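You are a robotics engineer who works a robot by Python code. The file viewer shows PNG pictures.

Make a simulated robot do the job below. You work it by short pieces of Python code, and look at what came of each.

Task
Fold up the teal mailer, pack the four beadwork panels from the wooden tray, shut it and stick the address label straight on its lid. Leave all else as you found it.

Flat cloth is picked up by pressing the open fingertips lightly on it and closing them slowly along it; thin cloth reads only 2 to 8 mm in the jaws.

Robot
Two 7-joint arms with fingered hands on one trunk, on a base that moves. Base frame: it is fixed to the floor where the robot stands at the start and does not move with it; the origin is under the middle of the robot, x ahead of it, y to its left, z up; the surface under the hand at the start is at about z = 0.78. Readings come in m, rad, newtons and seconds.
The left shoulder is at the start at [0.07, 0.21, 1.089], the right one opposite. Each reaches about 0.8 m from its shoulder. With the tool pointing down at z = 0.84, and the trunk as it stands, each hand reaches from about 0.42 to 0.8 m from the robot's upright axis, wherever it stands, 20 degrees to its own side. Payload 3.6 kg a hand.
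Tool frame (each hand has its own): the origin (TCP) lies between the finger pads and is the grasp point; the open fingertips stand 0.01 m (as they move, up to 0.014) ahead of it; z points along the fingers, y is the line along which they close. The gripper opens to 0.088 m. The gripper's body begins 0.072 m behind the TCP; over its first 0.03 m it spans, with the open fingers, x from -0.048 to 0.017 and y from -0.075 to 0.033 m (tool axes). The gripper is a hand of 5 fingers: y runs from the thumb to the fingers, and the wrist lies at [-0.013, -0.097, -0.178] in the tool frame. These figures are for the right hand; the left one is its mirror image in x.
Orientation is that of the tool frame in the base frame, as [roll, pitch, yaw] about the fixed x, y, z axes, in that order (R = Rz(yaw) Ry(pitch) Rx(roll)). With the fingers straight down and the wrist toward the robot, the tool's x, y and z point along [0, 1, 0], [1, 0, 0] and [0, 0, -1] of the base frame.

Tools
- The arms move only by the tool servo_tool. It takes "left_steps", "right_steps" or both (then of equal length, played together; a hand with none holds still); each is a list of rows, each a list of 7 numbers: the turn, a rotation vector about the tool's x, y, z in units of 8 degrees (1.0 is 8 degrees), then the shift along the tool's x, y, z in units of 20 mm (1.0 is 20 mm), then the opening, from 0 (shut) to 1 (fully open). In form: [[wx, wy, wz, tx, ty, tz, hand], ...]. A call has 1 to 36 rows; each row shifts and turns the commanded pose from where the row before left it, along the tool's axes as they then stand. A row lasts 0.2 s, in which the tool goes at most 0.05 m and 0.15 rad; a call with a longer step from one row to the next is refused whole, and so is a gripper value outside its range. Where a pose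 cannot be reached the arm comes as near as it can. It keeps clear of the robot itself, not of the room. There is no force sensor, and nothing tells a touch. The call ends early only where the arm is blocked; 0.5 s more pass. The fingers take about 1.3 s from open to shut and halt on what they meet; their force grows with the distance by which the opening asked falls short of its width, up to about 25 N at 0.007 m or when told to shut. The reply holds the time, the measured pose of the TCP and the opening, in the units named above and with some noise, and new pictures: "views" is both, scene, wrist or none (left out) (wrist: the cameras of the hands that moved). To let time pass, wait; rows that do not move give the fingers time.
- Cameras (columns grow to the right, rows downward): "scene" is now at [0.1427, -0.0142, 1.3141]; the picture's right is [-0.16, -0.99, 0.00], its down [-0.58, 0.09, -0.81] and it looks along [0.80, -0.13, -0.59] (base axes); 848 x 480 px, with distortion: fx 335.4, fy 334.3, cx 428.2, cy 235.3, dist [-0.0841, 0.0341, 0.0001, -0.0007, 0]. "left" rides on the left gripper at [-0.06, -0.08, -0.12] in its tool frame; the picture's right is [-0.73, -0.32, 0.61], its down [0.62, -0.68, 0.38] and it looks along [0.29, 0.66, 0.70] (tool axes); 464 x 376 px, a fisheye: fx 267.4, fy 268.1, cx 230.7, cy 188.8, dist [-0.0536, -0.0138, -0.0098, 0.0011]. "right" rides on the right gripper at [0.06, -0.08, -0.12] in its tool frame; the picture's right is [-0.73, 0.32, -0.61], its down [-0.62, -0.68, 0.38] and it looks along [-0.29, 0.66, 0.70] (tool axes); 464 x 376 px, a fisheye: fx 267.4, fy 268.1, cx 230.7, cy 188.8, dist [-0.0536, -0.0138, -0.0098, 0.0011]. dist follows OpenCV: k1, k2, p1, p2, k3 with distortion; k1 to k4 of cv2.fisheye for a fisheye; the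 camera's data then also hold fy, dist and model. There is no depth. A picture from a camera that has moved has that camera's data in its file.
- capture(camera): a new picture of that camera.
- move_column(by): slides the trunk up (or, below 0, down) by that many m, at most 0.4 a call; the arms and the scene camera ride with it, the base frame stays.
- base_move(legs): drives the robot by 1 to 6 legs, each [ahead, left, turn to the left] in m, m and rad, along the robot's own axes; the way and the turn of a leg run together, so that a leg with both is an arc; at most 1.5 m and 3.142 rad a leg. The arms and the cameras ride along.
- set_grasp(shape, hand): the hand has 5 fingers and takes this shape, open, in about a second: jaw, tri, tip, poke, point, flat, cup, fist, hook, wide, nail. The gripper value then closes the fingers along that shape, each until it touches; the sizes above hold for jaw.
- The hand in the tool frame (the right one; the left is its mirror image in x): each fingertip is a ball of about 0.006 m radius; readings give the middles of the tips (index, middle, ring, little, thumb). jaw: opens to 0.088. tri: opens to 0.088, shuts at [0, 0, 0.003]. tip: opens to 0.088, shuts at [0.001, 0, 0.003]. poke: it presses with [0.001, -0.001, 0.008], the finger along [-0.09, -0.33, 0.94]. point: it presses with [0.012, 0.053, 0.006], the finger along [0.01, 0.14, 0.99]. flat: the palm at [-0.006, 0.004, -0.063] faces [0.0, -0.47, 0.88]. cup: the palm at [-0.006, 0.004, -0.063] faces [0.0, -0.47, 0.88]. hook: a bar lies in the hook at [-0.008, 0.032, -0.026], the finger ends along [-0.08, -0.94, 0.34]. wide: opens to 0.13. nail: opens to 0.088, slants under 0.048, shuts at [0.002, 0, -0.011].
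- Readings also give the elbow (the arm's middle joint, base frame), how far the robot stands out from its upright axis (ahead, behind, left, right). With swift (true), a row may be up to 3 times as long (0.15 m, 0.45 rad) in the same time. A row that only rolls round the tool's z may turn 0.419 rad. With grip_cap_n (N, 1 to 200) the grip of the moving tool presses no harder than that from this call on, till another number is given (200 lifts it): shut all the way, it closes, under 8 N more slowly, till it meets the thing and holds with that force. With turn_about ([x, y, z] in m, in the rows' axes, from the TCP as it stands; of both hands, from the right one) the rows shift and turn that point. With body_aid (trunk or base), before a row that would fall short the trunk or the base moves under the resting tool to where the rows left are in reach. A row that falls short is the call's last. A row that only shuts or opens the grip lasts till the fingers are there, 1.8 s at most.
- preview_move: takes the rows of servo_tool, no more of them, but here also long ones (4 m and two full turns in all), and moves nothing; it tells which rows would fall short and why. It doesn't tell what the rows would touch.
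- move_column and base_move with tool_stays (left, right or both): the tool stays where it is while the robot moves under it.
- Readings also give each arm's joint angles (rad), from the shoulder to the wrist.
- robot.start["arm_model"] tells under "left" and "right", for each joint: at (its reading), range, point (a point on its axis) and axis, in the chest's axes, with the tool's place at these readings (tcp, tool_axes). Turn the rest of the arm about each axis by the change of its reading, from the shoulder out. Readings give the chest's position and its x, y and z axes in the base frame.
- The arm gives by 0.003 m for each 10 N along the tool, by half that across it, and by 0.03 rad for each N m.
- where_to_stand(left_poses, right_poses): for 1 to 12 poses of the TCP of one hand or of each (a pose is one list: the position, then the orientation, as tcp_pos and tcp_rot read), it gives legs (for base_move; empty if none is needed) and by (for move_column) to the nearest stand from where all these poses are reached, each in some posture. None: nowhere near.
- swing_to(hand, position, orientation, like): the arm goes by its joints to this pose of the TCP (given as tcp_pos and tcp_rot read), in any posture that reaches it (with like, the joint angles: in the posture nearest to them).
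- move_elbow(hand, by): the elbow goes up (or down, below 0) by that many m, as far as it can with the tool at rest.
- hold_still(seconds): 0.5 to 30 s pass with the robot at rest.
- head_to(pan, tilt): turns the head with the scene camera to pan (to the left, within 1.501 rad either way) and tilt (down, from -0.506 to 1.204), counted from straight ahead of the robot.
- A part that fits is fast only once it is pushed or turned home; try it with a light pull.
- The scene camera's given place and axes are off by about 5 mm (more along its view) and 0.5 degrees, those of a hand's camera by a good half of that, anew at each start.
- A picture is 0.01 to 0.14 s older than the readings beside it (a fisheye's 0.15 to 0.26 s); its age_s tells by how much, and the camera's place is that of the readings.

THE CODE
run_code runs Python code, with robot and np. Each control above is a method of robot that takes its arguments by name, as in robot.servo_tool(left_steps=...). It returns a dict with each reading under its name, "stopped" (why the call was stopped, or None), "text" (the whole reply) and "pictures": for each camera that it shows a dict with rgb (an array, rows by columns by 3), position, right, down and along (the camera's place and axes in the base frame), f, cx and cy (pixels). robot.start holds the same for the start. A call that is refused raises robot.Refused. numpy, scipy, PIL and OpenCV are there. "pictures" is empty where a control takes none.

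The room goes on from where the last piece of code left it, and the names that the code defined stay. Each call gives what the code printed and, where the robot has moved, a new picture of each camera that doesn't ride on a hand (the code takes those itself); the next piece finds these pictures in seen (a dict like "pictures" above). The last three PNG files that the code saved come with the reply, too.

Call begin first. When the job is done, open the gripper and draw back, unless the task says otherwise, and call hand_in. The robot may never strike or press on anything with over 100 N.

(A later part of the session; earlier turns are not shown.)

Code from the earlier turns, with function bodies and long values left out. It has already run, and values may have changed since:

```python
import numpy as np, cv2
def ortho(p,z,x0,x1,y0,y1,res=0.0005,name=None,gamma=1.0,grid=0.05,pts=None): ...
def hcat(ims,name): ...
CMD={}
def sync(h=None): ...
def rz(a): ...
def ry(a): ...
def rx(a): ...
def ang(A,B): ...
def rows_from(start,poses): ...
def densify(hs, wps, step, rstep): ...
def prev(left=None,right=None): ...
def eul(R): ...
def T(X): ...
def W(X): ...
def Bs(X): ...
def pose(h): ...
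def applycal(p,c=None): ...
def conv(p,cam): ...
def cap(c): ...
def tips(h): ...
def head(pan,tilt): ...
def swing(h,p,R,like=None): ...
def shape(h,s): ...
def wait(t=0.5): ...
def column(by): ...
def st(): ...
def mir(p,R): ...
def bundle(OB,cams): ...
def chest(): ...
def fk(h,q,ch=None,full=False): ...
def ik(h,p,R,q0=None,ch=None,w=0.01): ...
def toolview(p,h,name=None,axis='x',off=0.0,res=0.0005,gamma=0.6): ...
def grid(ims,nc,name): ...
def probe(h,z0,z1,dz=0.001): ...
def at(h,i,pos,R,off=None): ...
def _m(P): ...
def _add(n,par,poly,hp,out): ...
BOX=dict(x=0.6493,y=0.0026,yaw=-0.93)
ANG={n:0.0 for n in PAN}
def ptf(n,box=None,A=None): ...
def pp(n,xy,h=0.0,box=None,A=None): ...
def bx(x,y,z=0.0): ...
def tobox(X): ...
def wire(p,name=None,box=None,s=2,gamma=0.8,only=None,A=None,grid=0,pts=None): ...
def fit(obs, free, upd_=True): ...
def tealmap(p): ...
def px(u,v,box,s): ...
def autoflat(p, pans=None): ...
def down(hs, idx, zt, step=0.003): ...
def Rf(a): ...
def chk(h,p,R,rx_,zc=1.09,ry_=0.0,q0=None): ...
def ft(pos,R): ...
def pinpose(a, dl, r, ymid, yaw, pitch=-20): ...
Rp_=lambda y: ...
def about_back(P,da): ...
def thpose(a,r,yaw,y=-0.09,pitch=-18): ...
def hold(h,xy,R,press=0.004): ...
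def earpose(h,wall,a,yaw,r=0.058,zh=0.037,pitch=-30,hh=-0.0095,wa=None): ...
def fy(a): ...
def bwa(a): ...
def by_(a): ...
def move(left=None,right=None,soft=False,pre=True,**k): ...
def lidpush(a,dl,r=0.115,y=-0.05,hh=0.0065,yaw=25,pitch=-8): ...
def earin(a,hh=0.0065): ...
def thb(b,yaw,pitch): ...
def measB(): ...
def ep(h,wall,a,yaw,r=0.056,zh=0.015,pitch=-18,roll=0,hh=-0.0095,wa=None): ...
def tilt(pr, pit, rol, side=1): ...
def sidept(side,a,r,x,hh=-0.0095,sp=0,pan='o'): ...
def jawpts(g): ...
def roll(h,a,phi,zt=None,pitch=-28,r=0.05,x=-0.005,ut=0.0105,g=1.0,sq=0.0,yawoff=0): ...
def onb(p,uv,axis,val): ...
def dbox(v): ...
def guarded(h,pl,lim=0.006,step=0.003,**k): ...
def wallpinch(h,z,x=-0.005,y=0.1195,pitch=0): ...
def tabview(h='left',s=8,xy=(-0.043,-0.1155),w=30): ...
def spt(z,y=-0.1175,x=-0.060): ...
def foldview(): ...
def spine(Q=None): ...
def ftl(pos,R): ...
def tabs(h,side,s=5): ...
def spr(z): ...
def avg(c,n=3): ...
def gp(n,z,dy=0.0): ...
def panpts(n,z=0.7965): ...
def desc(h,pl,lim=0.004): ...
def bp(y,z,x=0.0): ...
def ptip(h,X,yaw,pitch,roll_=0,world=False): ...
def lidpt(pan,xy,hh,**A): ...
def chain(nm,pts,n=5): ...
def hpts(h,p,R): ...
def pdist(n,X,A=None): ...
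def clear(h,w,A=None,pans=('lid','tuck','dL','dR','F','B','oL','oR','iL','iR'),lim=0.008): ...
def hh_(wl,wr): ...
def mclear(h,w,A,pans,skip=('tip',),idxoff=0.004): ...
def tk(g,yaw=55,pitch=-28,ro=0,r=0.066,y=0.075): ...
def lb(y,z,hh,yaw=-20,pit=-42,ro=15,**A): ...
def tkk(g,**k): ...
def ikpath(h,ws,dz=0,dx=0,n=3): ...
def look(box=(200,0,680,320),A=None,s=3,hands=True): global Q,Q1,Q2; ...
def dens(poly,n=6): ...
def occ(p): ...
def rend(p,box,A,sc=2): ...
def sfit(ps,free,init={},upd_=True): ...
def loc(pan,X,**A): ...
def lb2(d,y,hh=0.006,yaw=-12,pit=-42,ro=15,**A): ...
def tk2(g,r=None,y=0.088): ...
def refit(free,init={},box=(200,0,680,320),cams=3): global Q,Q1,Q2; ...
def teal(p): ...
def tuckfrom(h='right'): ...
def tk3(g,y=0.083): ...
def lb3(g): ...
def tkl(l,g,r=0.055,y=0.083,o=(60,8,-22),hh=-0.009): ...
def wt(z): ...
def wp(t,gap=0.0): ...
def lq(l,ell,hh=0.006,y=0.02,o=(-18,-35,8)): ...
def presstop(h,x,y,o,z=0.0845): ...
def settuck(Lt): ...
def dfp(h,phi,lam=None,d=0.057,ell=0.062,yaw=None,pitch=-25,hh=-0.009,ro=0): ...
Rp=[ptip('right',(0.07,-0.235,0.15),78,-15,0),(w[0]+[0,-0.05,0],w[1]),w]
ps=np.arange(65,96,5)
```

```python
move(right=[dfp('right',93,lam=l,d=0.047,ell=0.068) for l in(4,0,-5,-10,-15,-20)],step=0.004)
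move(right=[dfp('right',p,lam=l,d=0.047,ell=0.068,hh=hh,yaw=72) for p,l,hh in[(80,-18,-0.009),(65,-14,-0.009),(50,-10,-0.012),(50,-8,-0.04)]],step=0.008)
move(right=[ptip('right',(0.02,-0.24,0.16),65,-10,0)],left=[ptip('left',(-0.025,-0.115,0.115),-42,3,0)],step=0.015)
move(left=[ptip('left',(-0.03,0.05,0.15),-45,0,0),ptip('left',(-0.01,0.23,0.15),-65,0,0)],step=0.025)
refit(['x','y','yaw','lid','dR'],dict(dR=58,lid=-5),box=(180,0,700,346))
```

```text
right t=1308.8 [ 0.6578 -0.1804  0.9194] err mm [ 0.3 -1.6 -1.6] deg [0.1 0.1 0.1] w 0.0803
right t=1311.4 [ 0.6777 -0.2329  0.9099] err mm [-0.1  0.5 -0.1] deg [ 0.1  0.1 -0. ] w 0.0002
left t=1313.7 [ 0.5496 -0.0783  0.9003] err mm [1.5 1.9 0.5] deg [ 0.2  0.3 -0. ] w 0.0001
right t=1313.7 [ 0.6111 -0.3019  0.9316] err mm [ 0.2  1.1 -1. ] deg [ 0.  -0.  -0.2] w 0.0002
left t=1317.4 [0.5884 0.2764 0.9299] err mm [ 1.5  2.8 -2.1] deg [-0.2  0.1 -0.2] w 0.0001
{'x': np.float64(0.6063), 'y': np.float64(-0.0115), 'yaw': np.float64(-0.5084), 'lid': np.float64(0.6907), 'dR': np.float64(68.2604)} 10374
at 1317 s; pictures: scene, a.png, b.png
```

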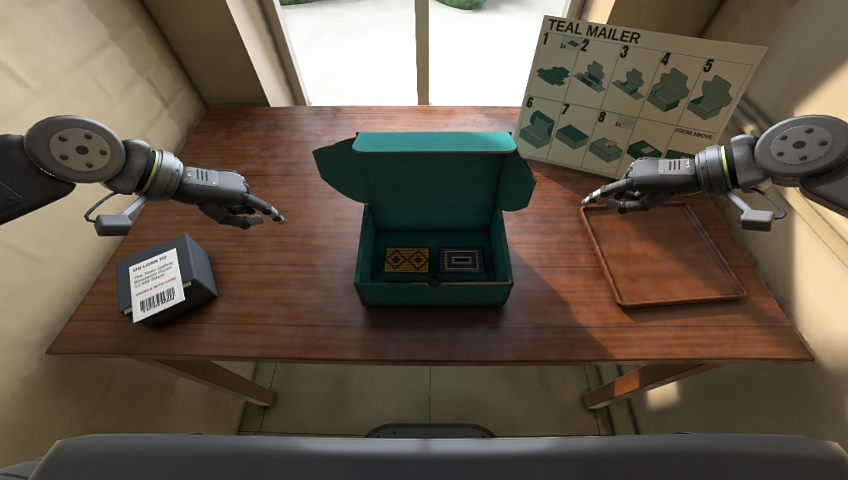

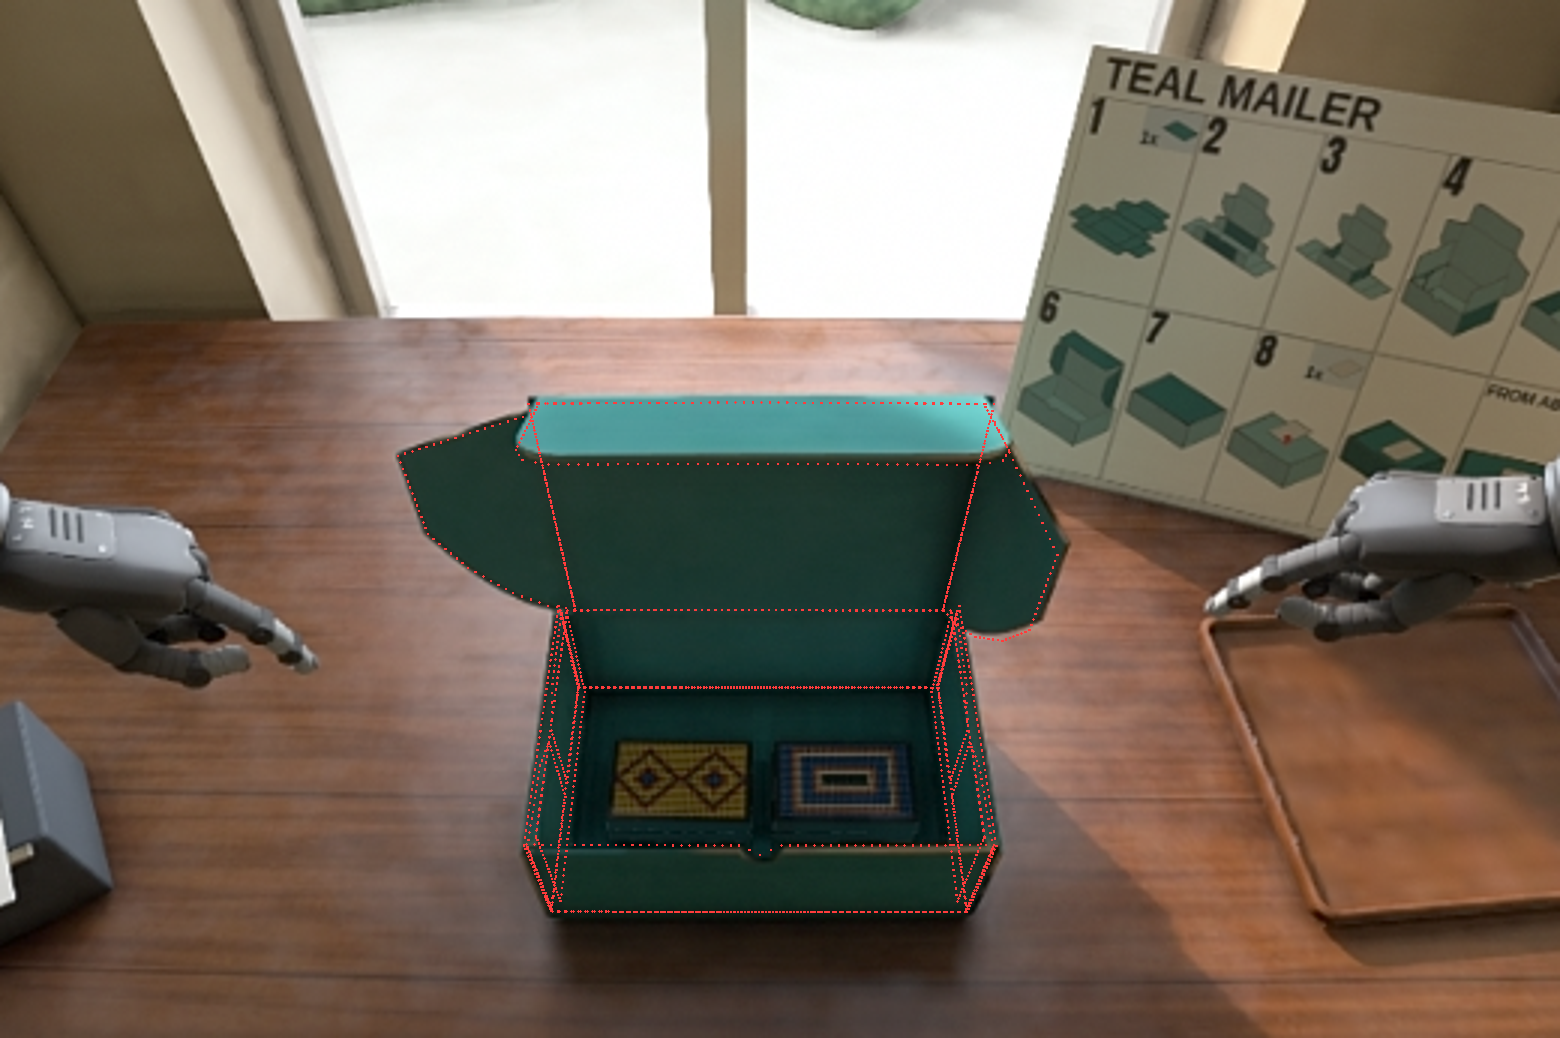

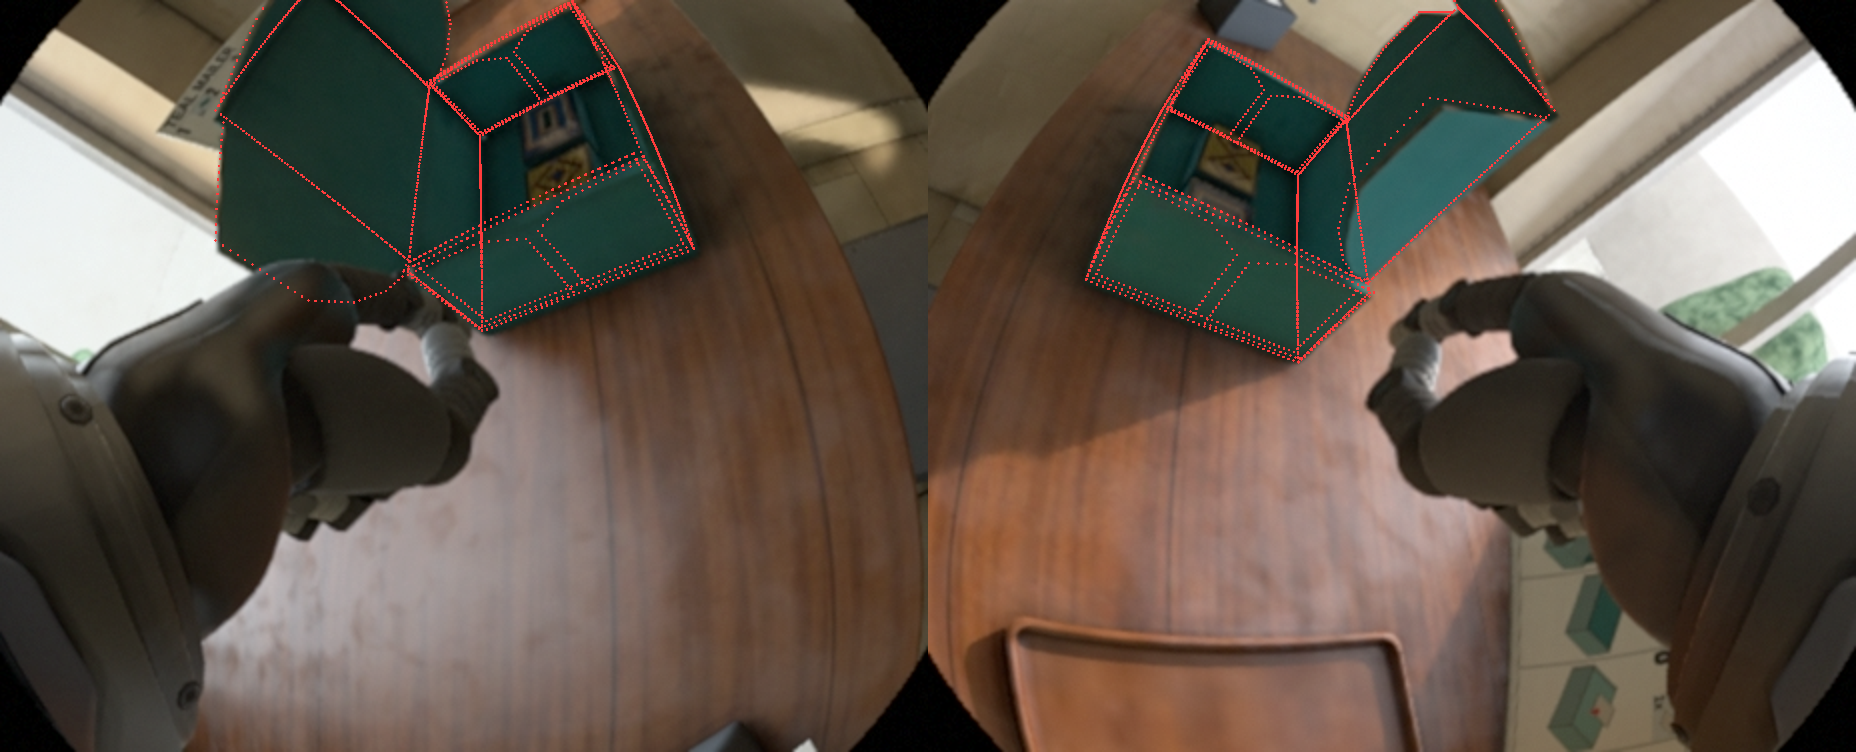

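```python
ANG['dR']=62; ANG['lid']=0; ANG['tuck']=68
def rq(l,ell,hh=0.006,y=-0.02,o=(28,-30,8)): return ptip('right',lidpt('lid',(.1635+ell,y),hh,lid=l),*o,world=True)
Rp=[ptip('right',(-0.03,-0.15,0.15),55,-5,0),ptip('right',(0.01,-0.06,0.17),35,-18,4),rq(0,0.115,0.025)]
Rq=[rq(l,np.interp(l,[-25,0],[.125,.115])) for l in(0,-6,-12,-18,-24)]
ikpath('right',Rp+Rq[::2])
for w in Rp: print(clear('right',w))
for l,w in zip((0,-6,-12,-18,-24),Rq): print(l,clear('right',w,{'lid':l}))
prev(right=Rp+Rq)
Lp=[ptip('left',(-0.02,0.121,0.115),-55,3,0)]; ikpath('left',Lp); print(clear('left',Lp[0]))
hr=ptip('right',(-0.025,0.12,0.09),42,3,0); print(np.round(ik('right',*hr)[0],2),clear('right',hr,{'lid':15}))
```

```text
right [ 1.39  1.46 -1.52  2.35  1.53 -0.76 -0.09] 0.0001 max j6 -0.76
right [ 1.17  1.16 -1.4   2.49  0.62 -0.85  0.98] 0.0001 max j6 -0.7
right [ 1.04  0.97 -1.32  2.4   0.26 -0.89  1.23] 0.0 max j6 -0.86
right [ 1.07  0.95 -1.32  2.33  0.3  -0.85  1.2 ] 0.0 max j6 -0.85
right [ 1.11  0.92 -1.32  2.24  0.36 -0.8   1.17] 0.0 max j6 -0.8
right [ 1.14  0.89 -1.33  2.14  0.4  -0.74  1.13] 0.0 max j6 -0.74
{}
{}
{'tuck:palm': np.float64(5.6)}
0 {'lid:fg': np.float64(7.1), 'lid:tip': np.float64(0.2), 'lid:idx': np.float64(4.1), 'tuck:fg': np.float64(5.0), 'tuck:palm': np.float64(-1.5)}
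-6 {'lid:fg': np.float64(7.1), 'lid:tip': np.float64(0.1), 'lid:idx': np.float64(4.5), 'tuck:fg': np.float64(6.5), 'tuck:palm': np.float64(1.5)}
-12 {'lid:fg': np.float64(6.9), 'lid:tip': np.float64(0.0), 'lid:idx': np.float64(4.9), 'tuck:palm': np.float64(4.7)}
-18 {'lid:fg': np.float64(6.7), 'lid:tip': np.float64(-0.1), 'lid:idx': np.float64(5.2)}
-24 {'lid:fg': np.float64(6.3), 'lid:tip': np.float64(-0.1), 'lid:idx': np.float64(5.4)}
every row is in reach
right fingertips at the last pose, as now bent (base frame): [[0.712, -0.317, 0.98], [0.645, -0.358, 0.99], [0.644, -0.371, 0.991], [0.645, -0.382, 0.994], [0.678, -0.324, 0.987]]
left [ 1.73  1.21 -1.93  2.31  1.36 -0.79  0.19] 0.0001 max j6 -0.79
{}
[ 1.18  0.34 -1.47  2.12  0.74 -1.4   1.  ] {'oL:tip': np.float64(-2.2), 'oL:idx': np.float64(4.8), 'iL:tip': np.float64(-0.2), 'iL:idx': np.float64(4.6)}
at 1317 s; pictures: scene
```

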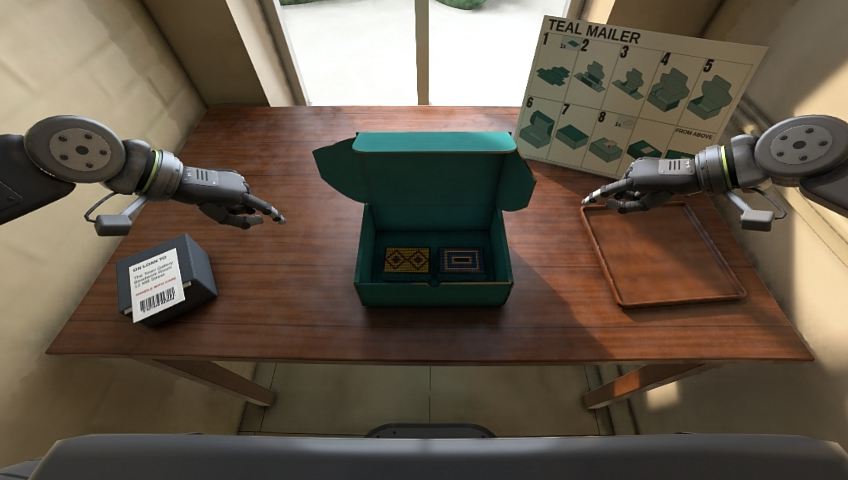

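```python
from scipy.spatial.transform import Rotation as Ro, Slerp
def pclear(h,ws,A=None,n=5,lim=0.006,pans=('lid','tuck','dL','dR','F','B','oL','oR')):
    pw=CMD[h][:2]; out={}
    for i,w in enumerate(ws):
        sl=Slerp([0,1],Ro.from_matrix([pw[1],w[1]]))
        for t in np.linspace(0,1,n+1)[1:]:
            for k,v in clear(h,((1-t)*np.array(pw[0])+t*np.array(w[0]),sl(t).as_matrix()),A,pans=pans,lim=lim).items():
                if v<out.get(k,(99,))[0]: out[k]=(float(v),round(i+t,1))
        pw=w
    return out
Rp=[ptip('right',(-0.04,-0.15,0.15),55,-5,0),ptip('right',(0.005,-0.06,0.16),38,-18,4),rq(0,0.10,0.025)]
Rq=[rq(l,np.interp(l,[-25,0],[.115,.10])) for l in(0,-6,-12,-18,-24)]
pc=pclear('right',Rp); print(pc,pclear('left',Lp))
assert all(v[0]>2 for v in pc.values())
move(left=Lp,step=0.02); presstop('left',-0.02,0.122,(-55,3,0),0.0855)
move(right=Rp,step=0.02); move(right=Rq,step=0.006)
move(right=[rq(-10,.11),rq(6,.10),ptip('right',(0.0,-0.03,0.16),35,-20,4)],step=0.012)
move(left=[ptip('left',(-0.02,0.127,0.115),-55,3,0),ptip('left',(0.02,0.235,0.15),-70,-10,0)],step=0.015)
refit(['x','y','yaw','lid'],dict(lid=-10),box=(180,0,700,346))
```

```text
{'dR:fg': (5.6, np.float64(1.8))} {}
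left t=1319.1 [0.5677 0.1618 0.898 ] err mm [ 1.8  1.4 -1.8] deg [-0.1  0.1 -0.2] w 0.0001
press left [-0.0208  0.1238  0.087 ] [0.2 1.8 1.5]
right t=1326.9 [ 0.6245 -0.0612  0.9353] err mm [ 0.4  1.3 -0.1] deg [0.1 0.3 0.1] w 0.0002
right t=1330.3 [ 0.6893 -0.0625  0.9435] err mm [-0.7  0.6  0. ] deg [-0.2 -0.2 -0.2] w 0.0806
right t=1333.5 [ 0.5717 -0.0798  0.9219] err mm [ 0.8 -1.  -1. ] deg [-0.  -0.1 -0.2] w 0.0
left t=1336.9 [0.6219 0.2785 0.9193] err mm [ 0.8  1.5 -3.3] deg [-0.   0.2 -0.1] w 0.0806
{'x': np.float64(0.6083), 'y': np.float64(-0.0125), 'yaw': np.float64(-0.6989), 'lid': np.float64(-8.6571)} 17255
at 1337 s; pictures: scene, a.png, b.png
```

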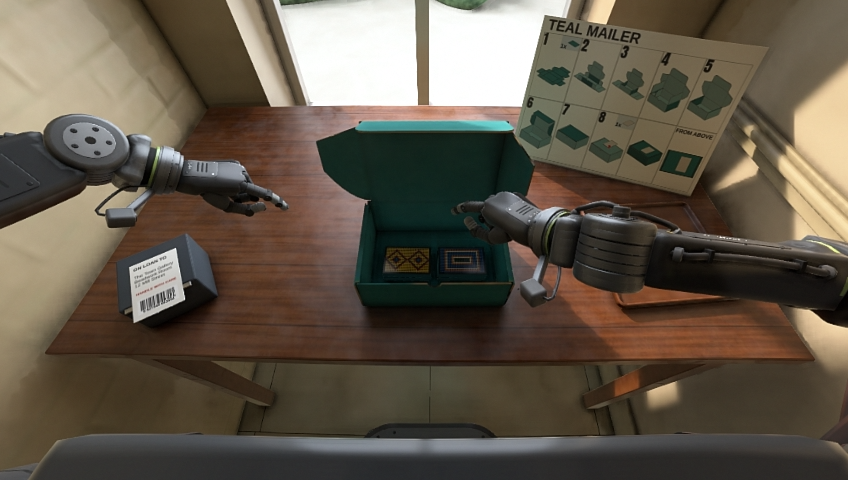

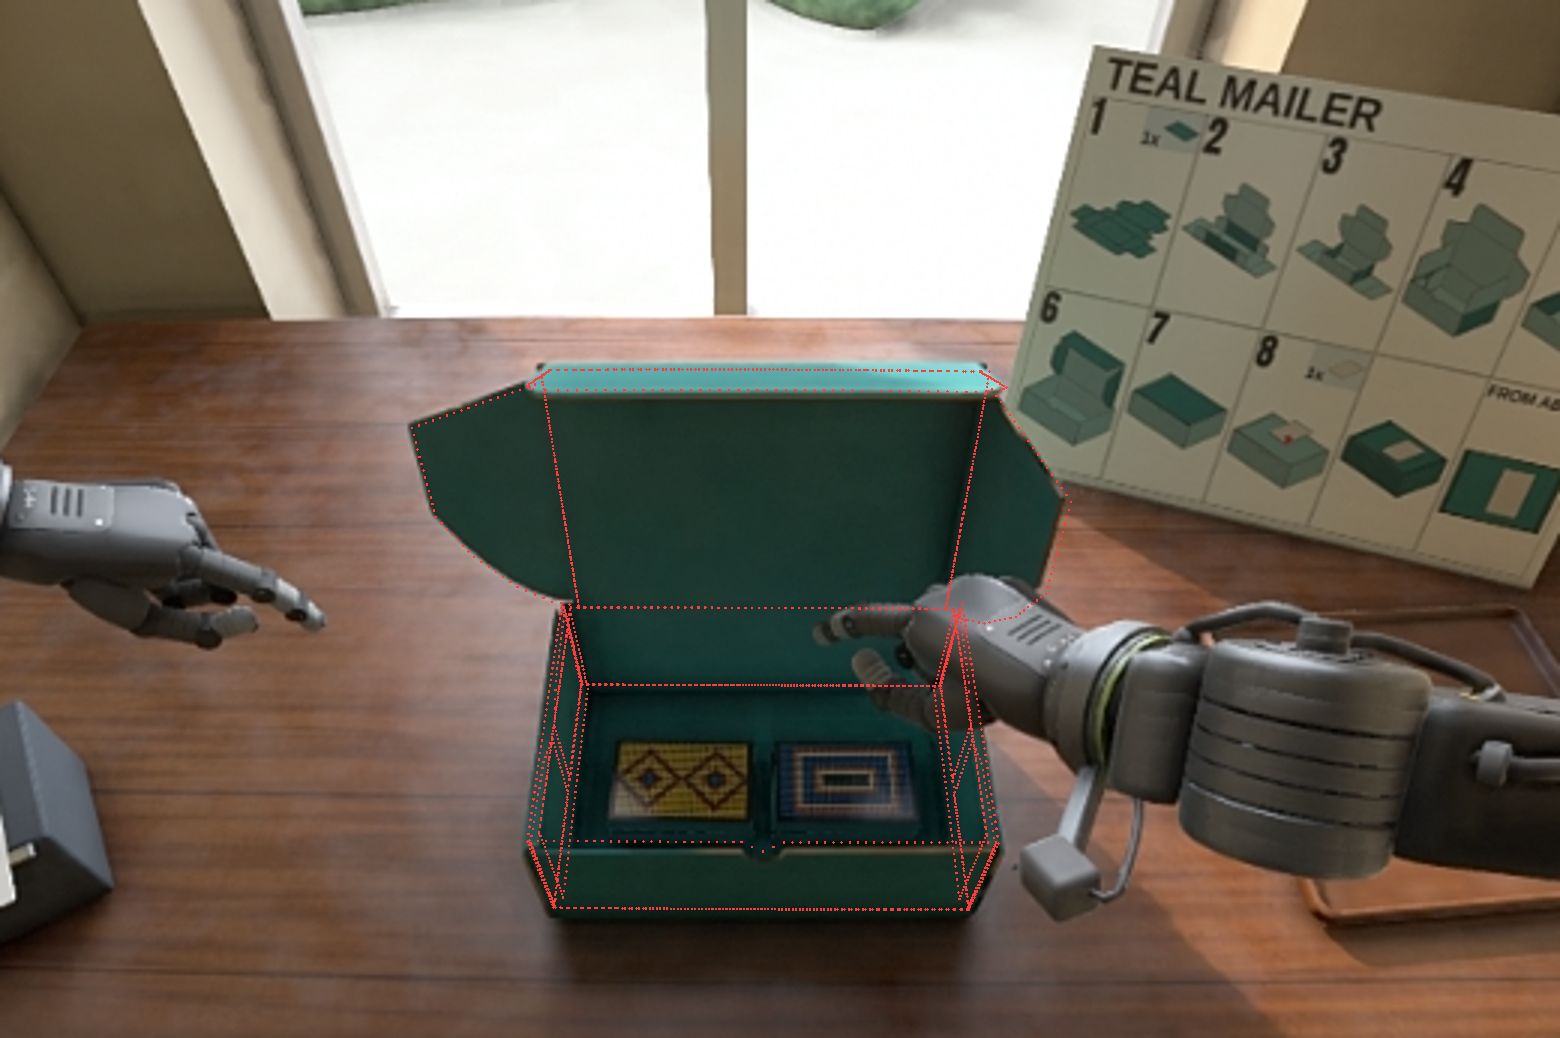

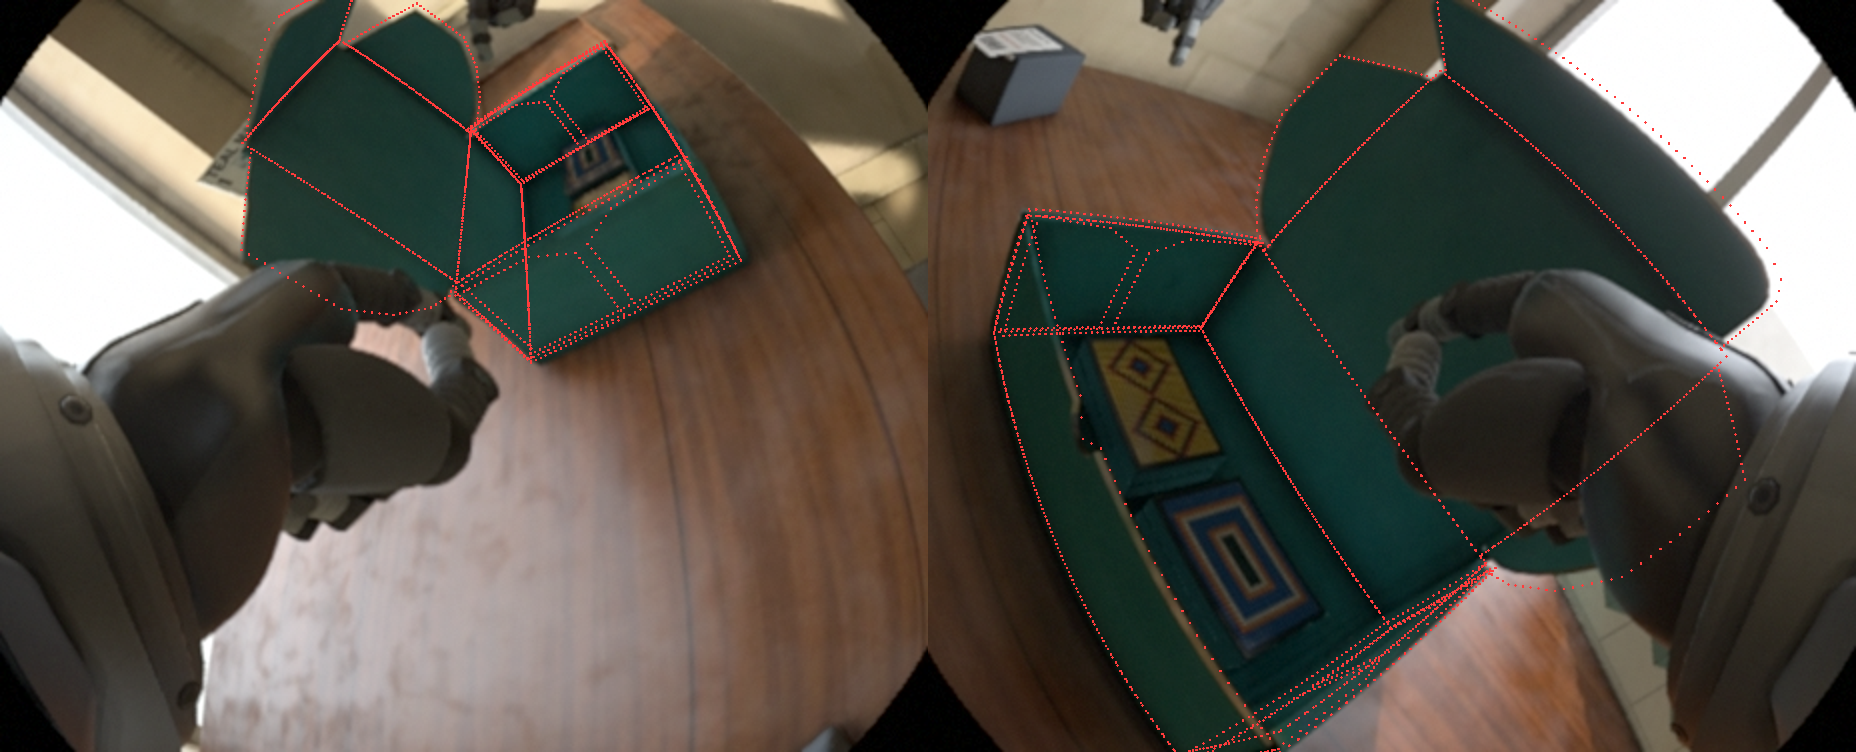

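```python
BOX.update(x=0.607,y=-0.0115,yaw=-0.5); ANG['dR']=64
Rp=[ptip('right',(-0.02,0.04,0.145),42,-5,0),ptip('right',(-0.03,0.12,0.115),46,8,0)]
w=dfp('left',0,hh=-0.03)
Lp=[ptip('left',(0.07,0.24,0.15),-78,-15,0),(w[0]+[0,0.05,0],w[1]),w]
print(pclear('right',Rp),pclear('left',Lp)); ikpath('right',Rp); ikpath('left',Lp)
move(right=Rp,step=0.02); st()
presstop('right',-0.025,0.1215,(46,8,0),0.085)
move(left=Lp,step=0.02)
look(box=(180,0,700,346))
```

```text
{} {}
right [ 1.31  0.69 -1.47  2.39  0.78 -1.25  1.02] 0.0 max j6 -1.05
right [ 1.37  0.33 -1.5   2.09  0.99 -1.37  0.97] 0.0 max j6 -1.3
left [ 1.59  1.18 -1.8   1.48  2.52 -1.05 -1.43] 0.0 max j6 -0.92
left [ 1.41  0.94 -1.7   1.09  2.75 -1.19 -1.68] 0.0 max j6 -1.08
left [ 1.43  0.92 -1.71  1.22  2.73 -1.05 -1.61] 0.0 max j6 -1.05
right t=1339.2 [0.5494 0.0625 0.9056] err mm [ 1.1 -0.3  1.1] deg [-0.3 -0.   0. ] w 0.0
left [0.6217 0.2801 0.9211] q [1.696, 1.398, -1.878, 1.85, 2.264, -0.878, -1.1] elb [0.3183 0.5026 1.1337] w 0.0806
right [0.5494 0.0625 0.9056] q [1.567, 0.323, -1.693, 2.091, 1.059, -1.197, 1.075] elb [ 0.5344 -0.289   1.1297] w 0.0
press right [-0.0244  0.1215  0.0897] [1.3 0.5 2.9]
left t=1345.6 [0.7311 0.2067 0.8971] err mm [ 0.   0.7 -1.6] deg [0.2 0.1 0.1] w 0.0806
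at 1346 s; pictures: scene, a.png, b.png
```

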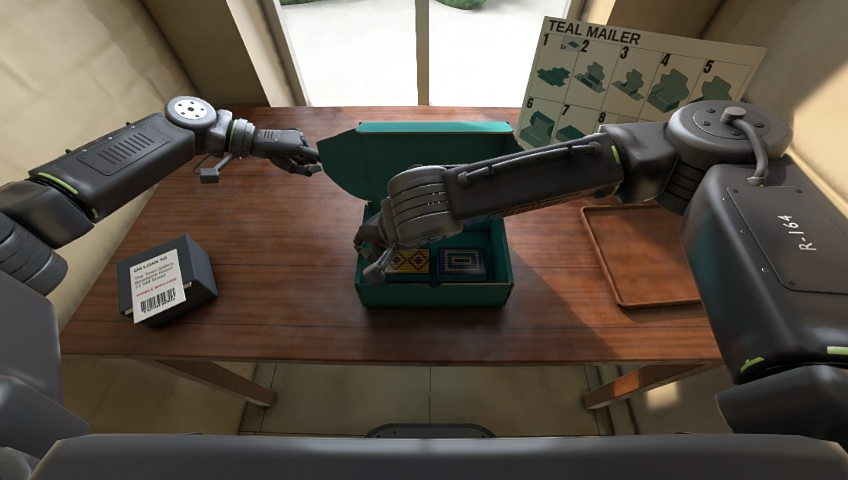

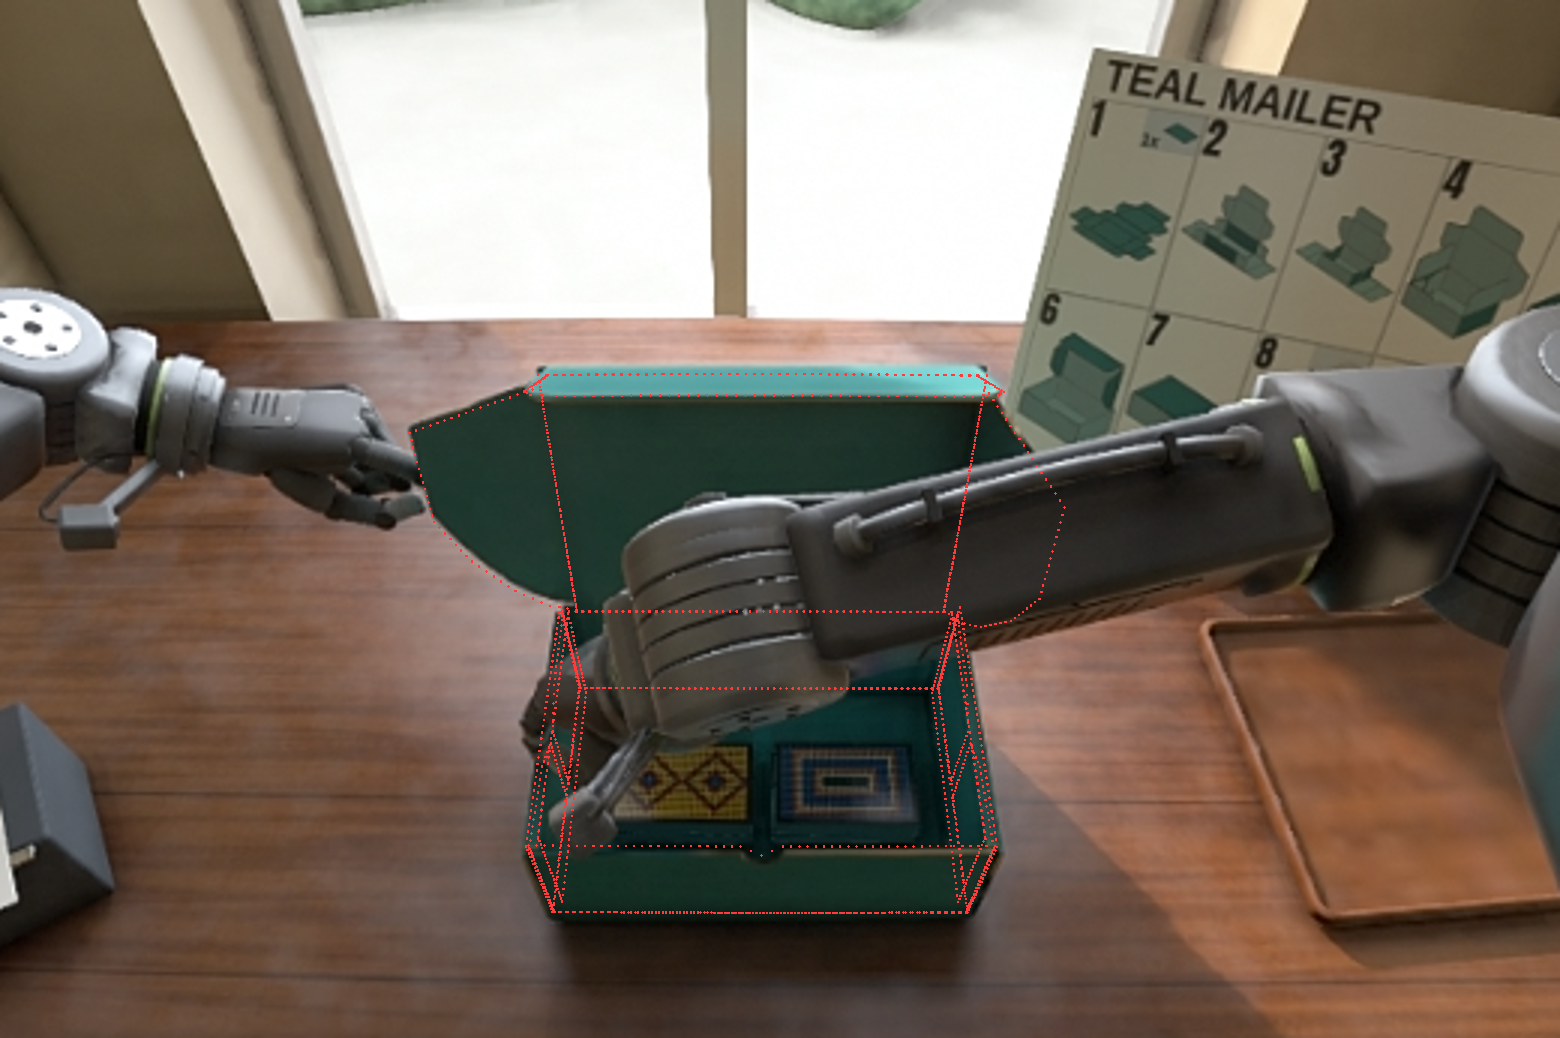

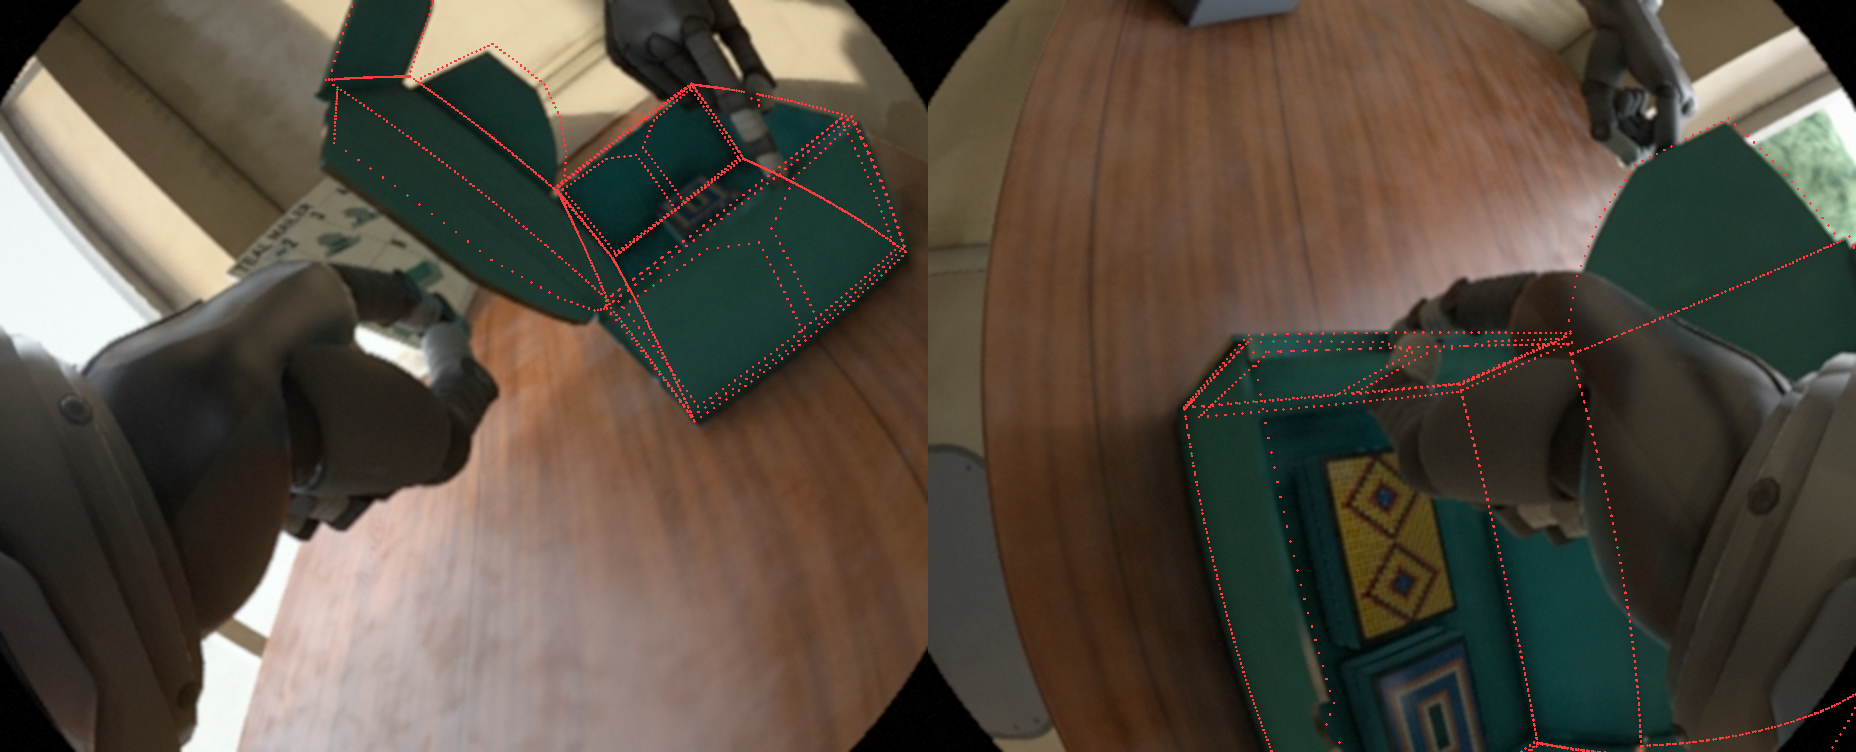

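```python
move(left=[dfp('left',p,lam=-9) for p in np.arange(-10,46,5)]+[dfp('left',p,lam=9,d=0.053,ell=0.066) for p in np.arange(30,66,5)],step=0.005)
refit(['x','y','yaw','lid','dL'],dict(dL=58,lid=14),box=(180,0,700,346))
print(loc('dL',tips('left')[0]))
```

```text
left t=1354.8 [0.6333 0.1817 0.897 ] err mm [ 1.7  1.2 -1.6] deg [-0.2  0.2 -0.1] w 0.0804
{'x': np.float64(0.6065), 'y': np.float64(-0.0108), 'yaw': np.float64(0.5922), 'lid': np.float64(14.3345), 'dL': np.float64(65.2354)} 28248
[ 0.2294  0.1568 -0.0143]
at 1355 s; pictures: scene, a.png, b.png
```

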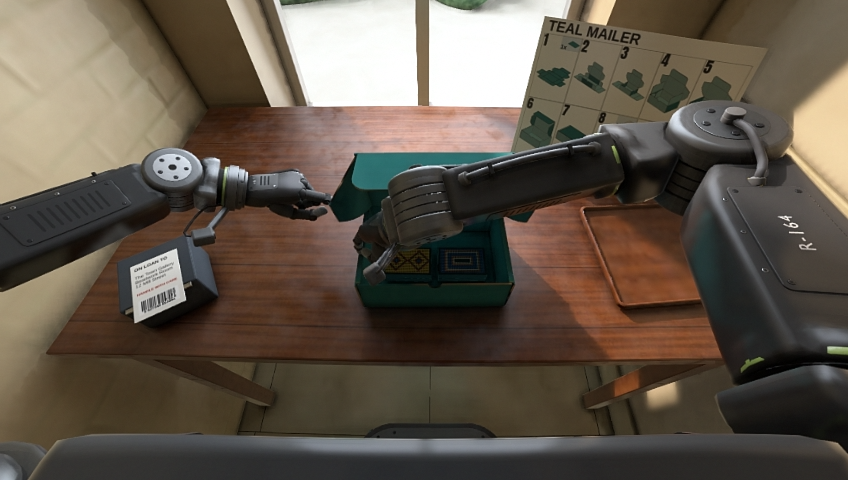

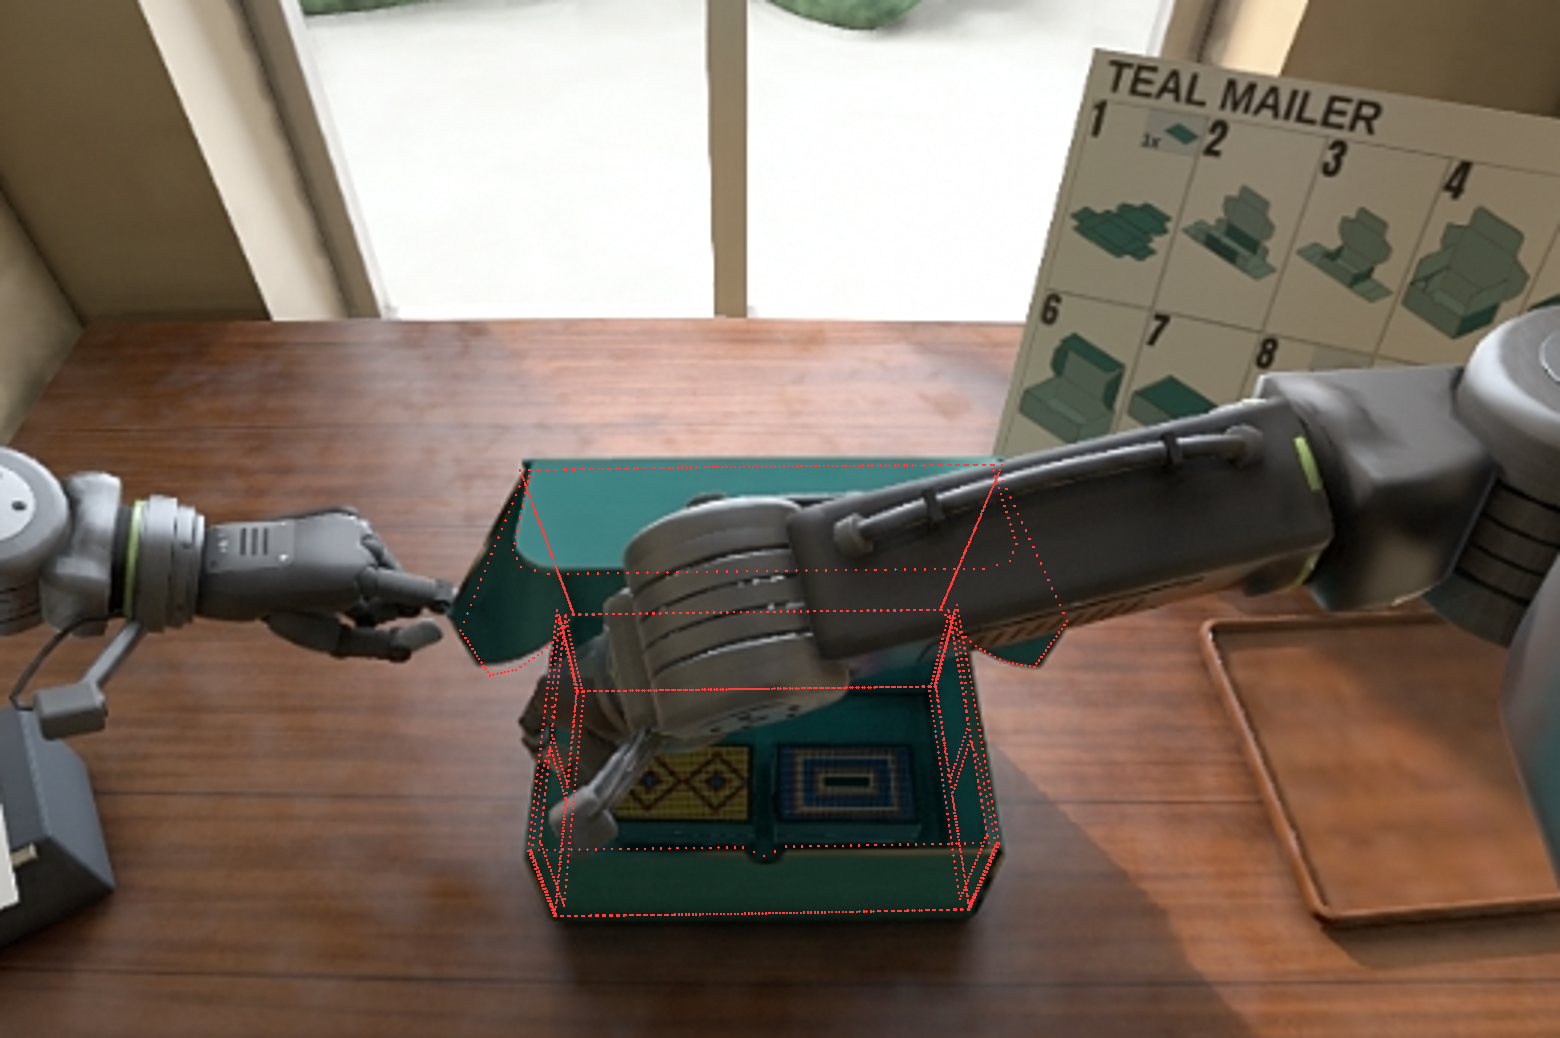

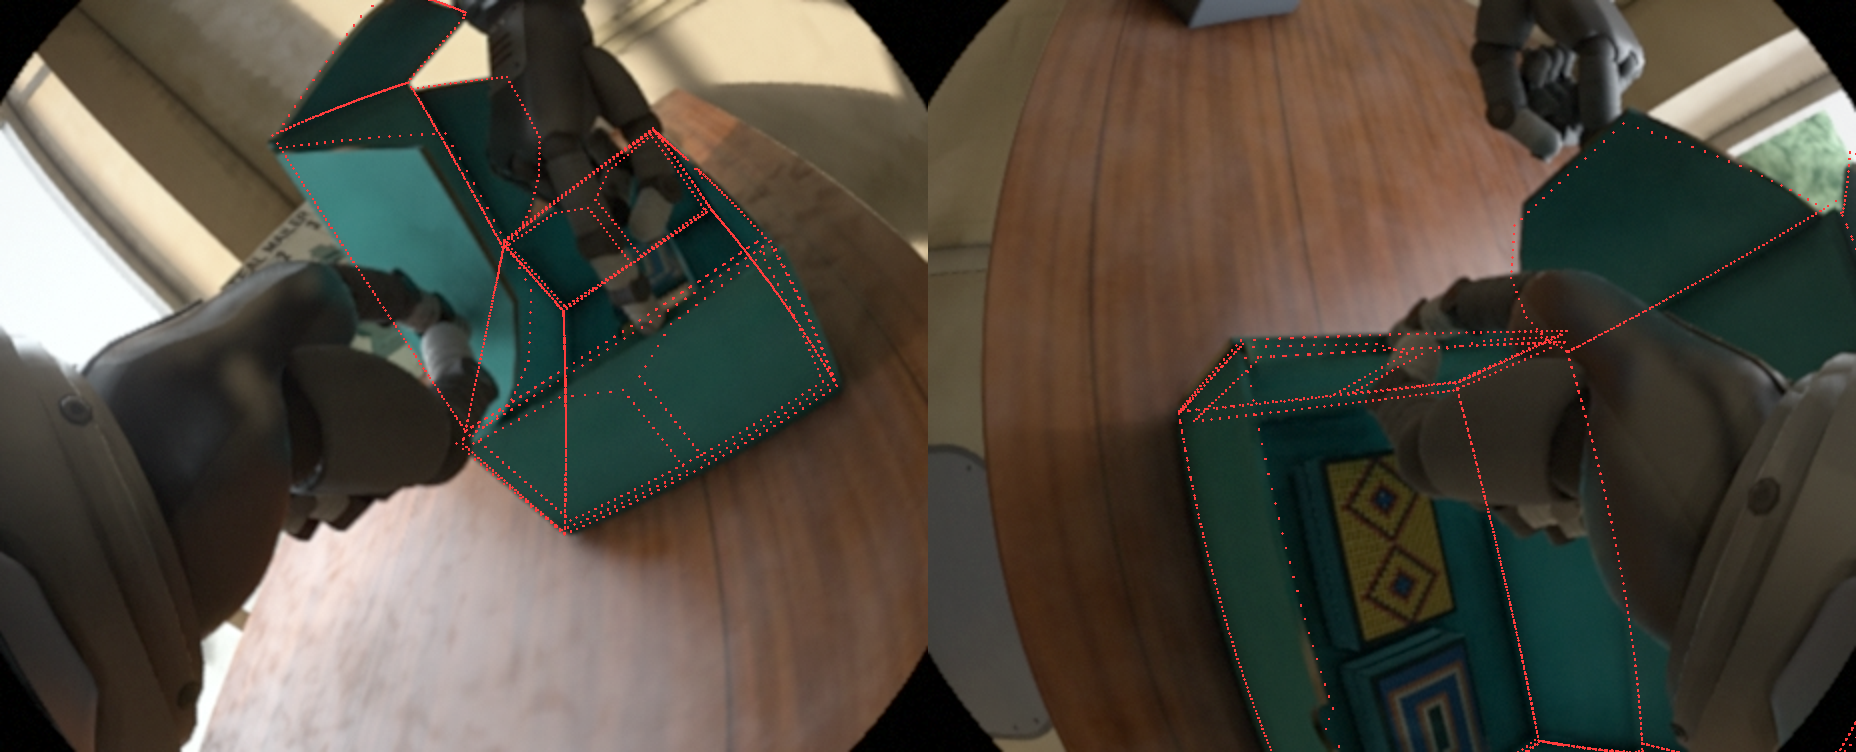

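```python
BOX.update(x=0.6065,y=-0.0115,yaw=0.0)
ps=np.arange(65,96,5)
move(left=[dfp('left',p,lam=np.interp(p,[60,95],[14,5]),d=0.046,ell=0.066) for p in ps]+[dfp('left',95,lam=l,d=0.046,ell=0.066) for l in(0,-5,-10)],step=0.004)
move(left=[dfp('left',p,lam=l,d=0.046,ell=0.066,hh=hh,yaw=72) for p,l,hh in[(80,-8,-0.009),(65,-5,-0.009),(50,-2,-0.012),(50,0,-0.035)]],step=0.008)
ANG.update(dL=62,lid=3)
Rp=[ptip('right',(-0.03,0.115,0.115),46,8,0),ptip('right',(-0.06,-0.02,0.14),50,3,0),ptip('right',(-0.06,-0.17,0.14),62,0,0),ptip('right',(-0.01,-0.21,0.15),70,-12,0)]
print(pclear('right',Rp[1:]))
move(right=Rp,step=0.02)
refit(['x','y','yaw','lid'],dict(lid=3),box=(180,0,700,346))
```

```text
left t=1358.5 [0.6461 0.158  0.9111] err mm [-0.2  3.  -2.6] deg [-0.2  0.1 -0.4] w 0.0
left t=1360.9 [0.6699 0.2072 0.905 ] err mm [ 1.8  0.8 -2. ] deg [-0.2  0.1 -0.4] w 0.0804
{}
right t=1366.0 [ 0.5884 -0.2755  0.92  ] err mm [-0.5 -0.8 -0.8] deg [ 0.  -0.2 -0.1] w 0.0805
{'x': np.float64(0.607), 'y': np.float64(-0.0092), 'yaw': np.float64(0.1574), 'lid': np.float64(0.5974)} 12599
at 1366 s; pictures: scene, a.png, b.png
```

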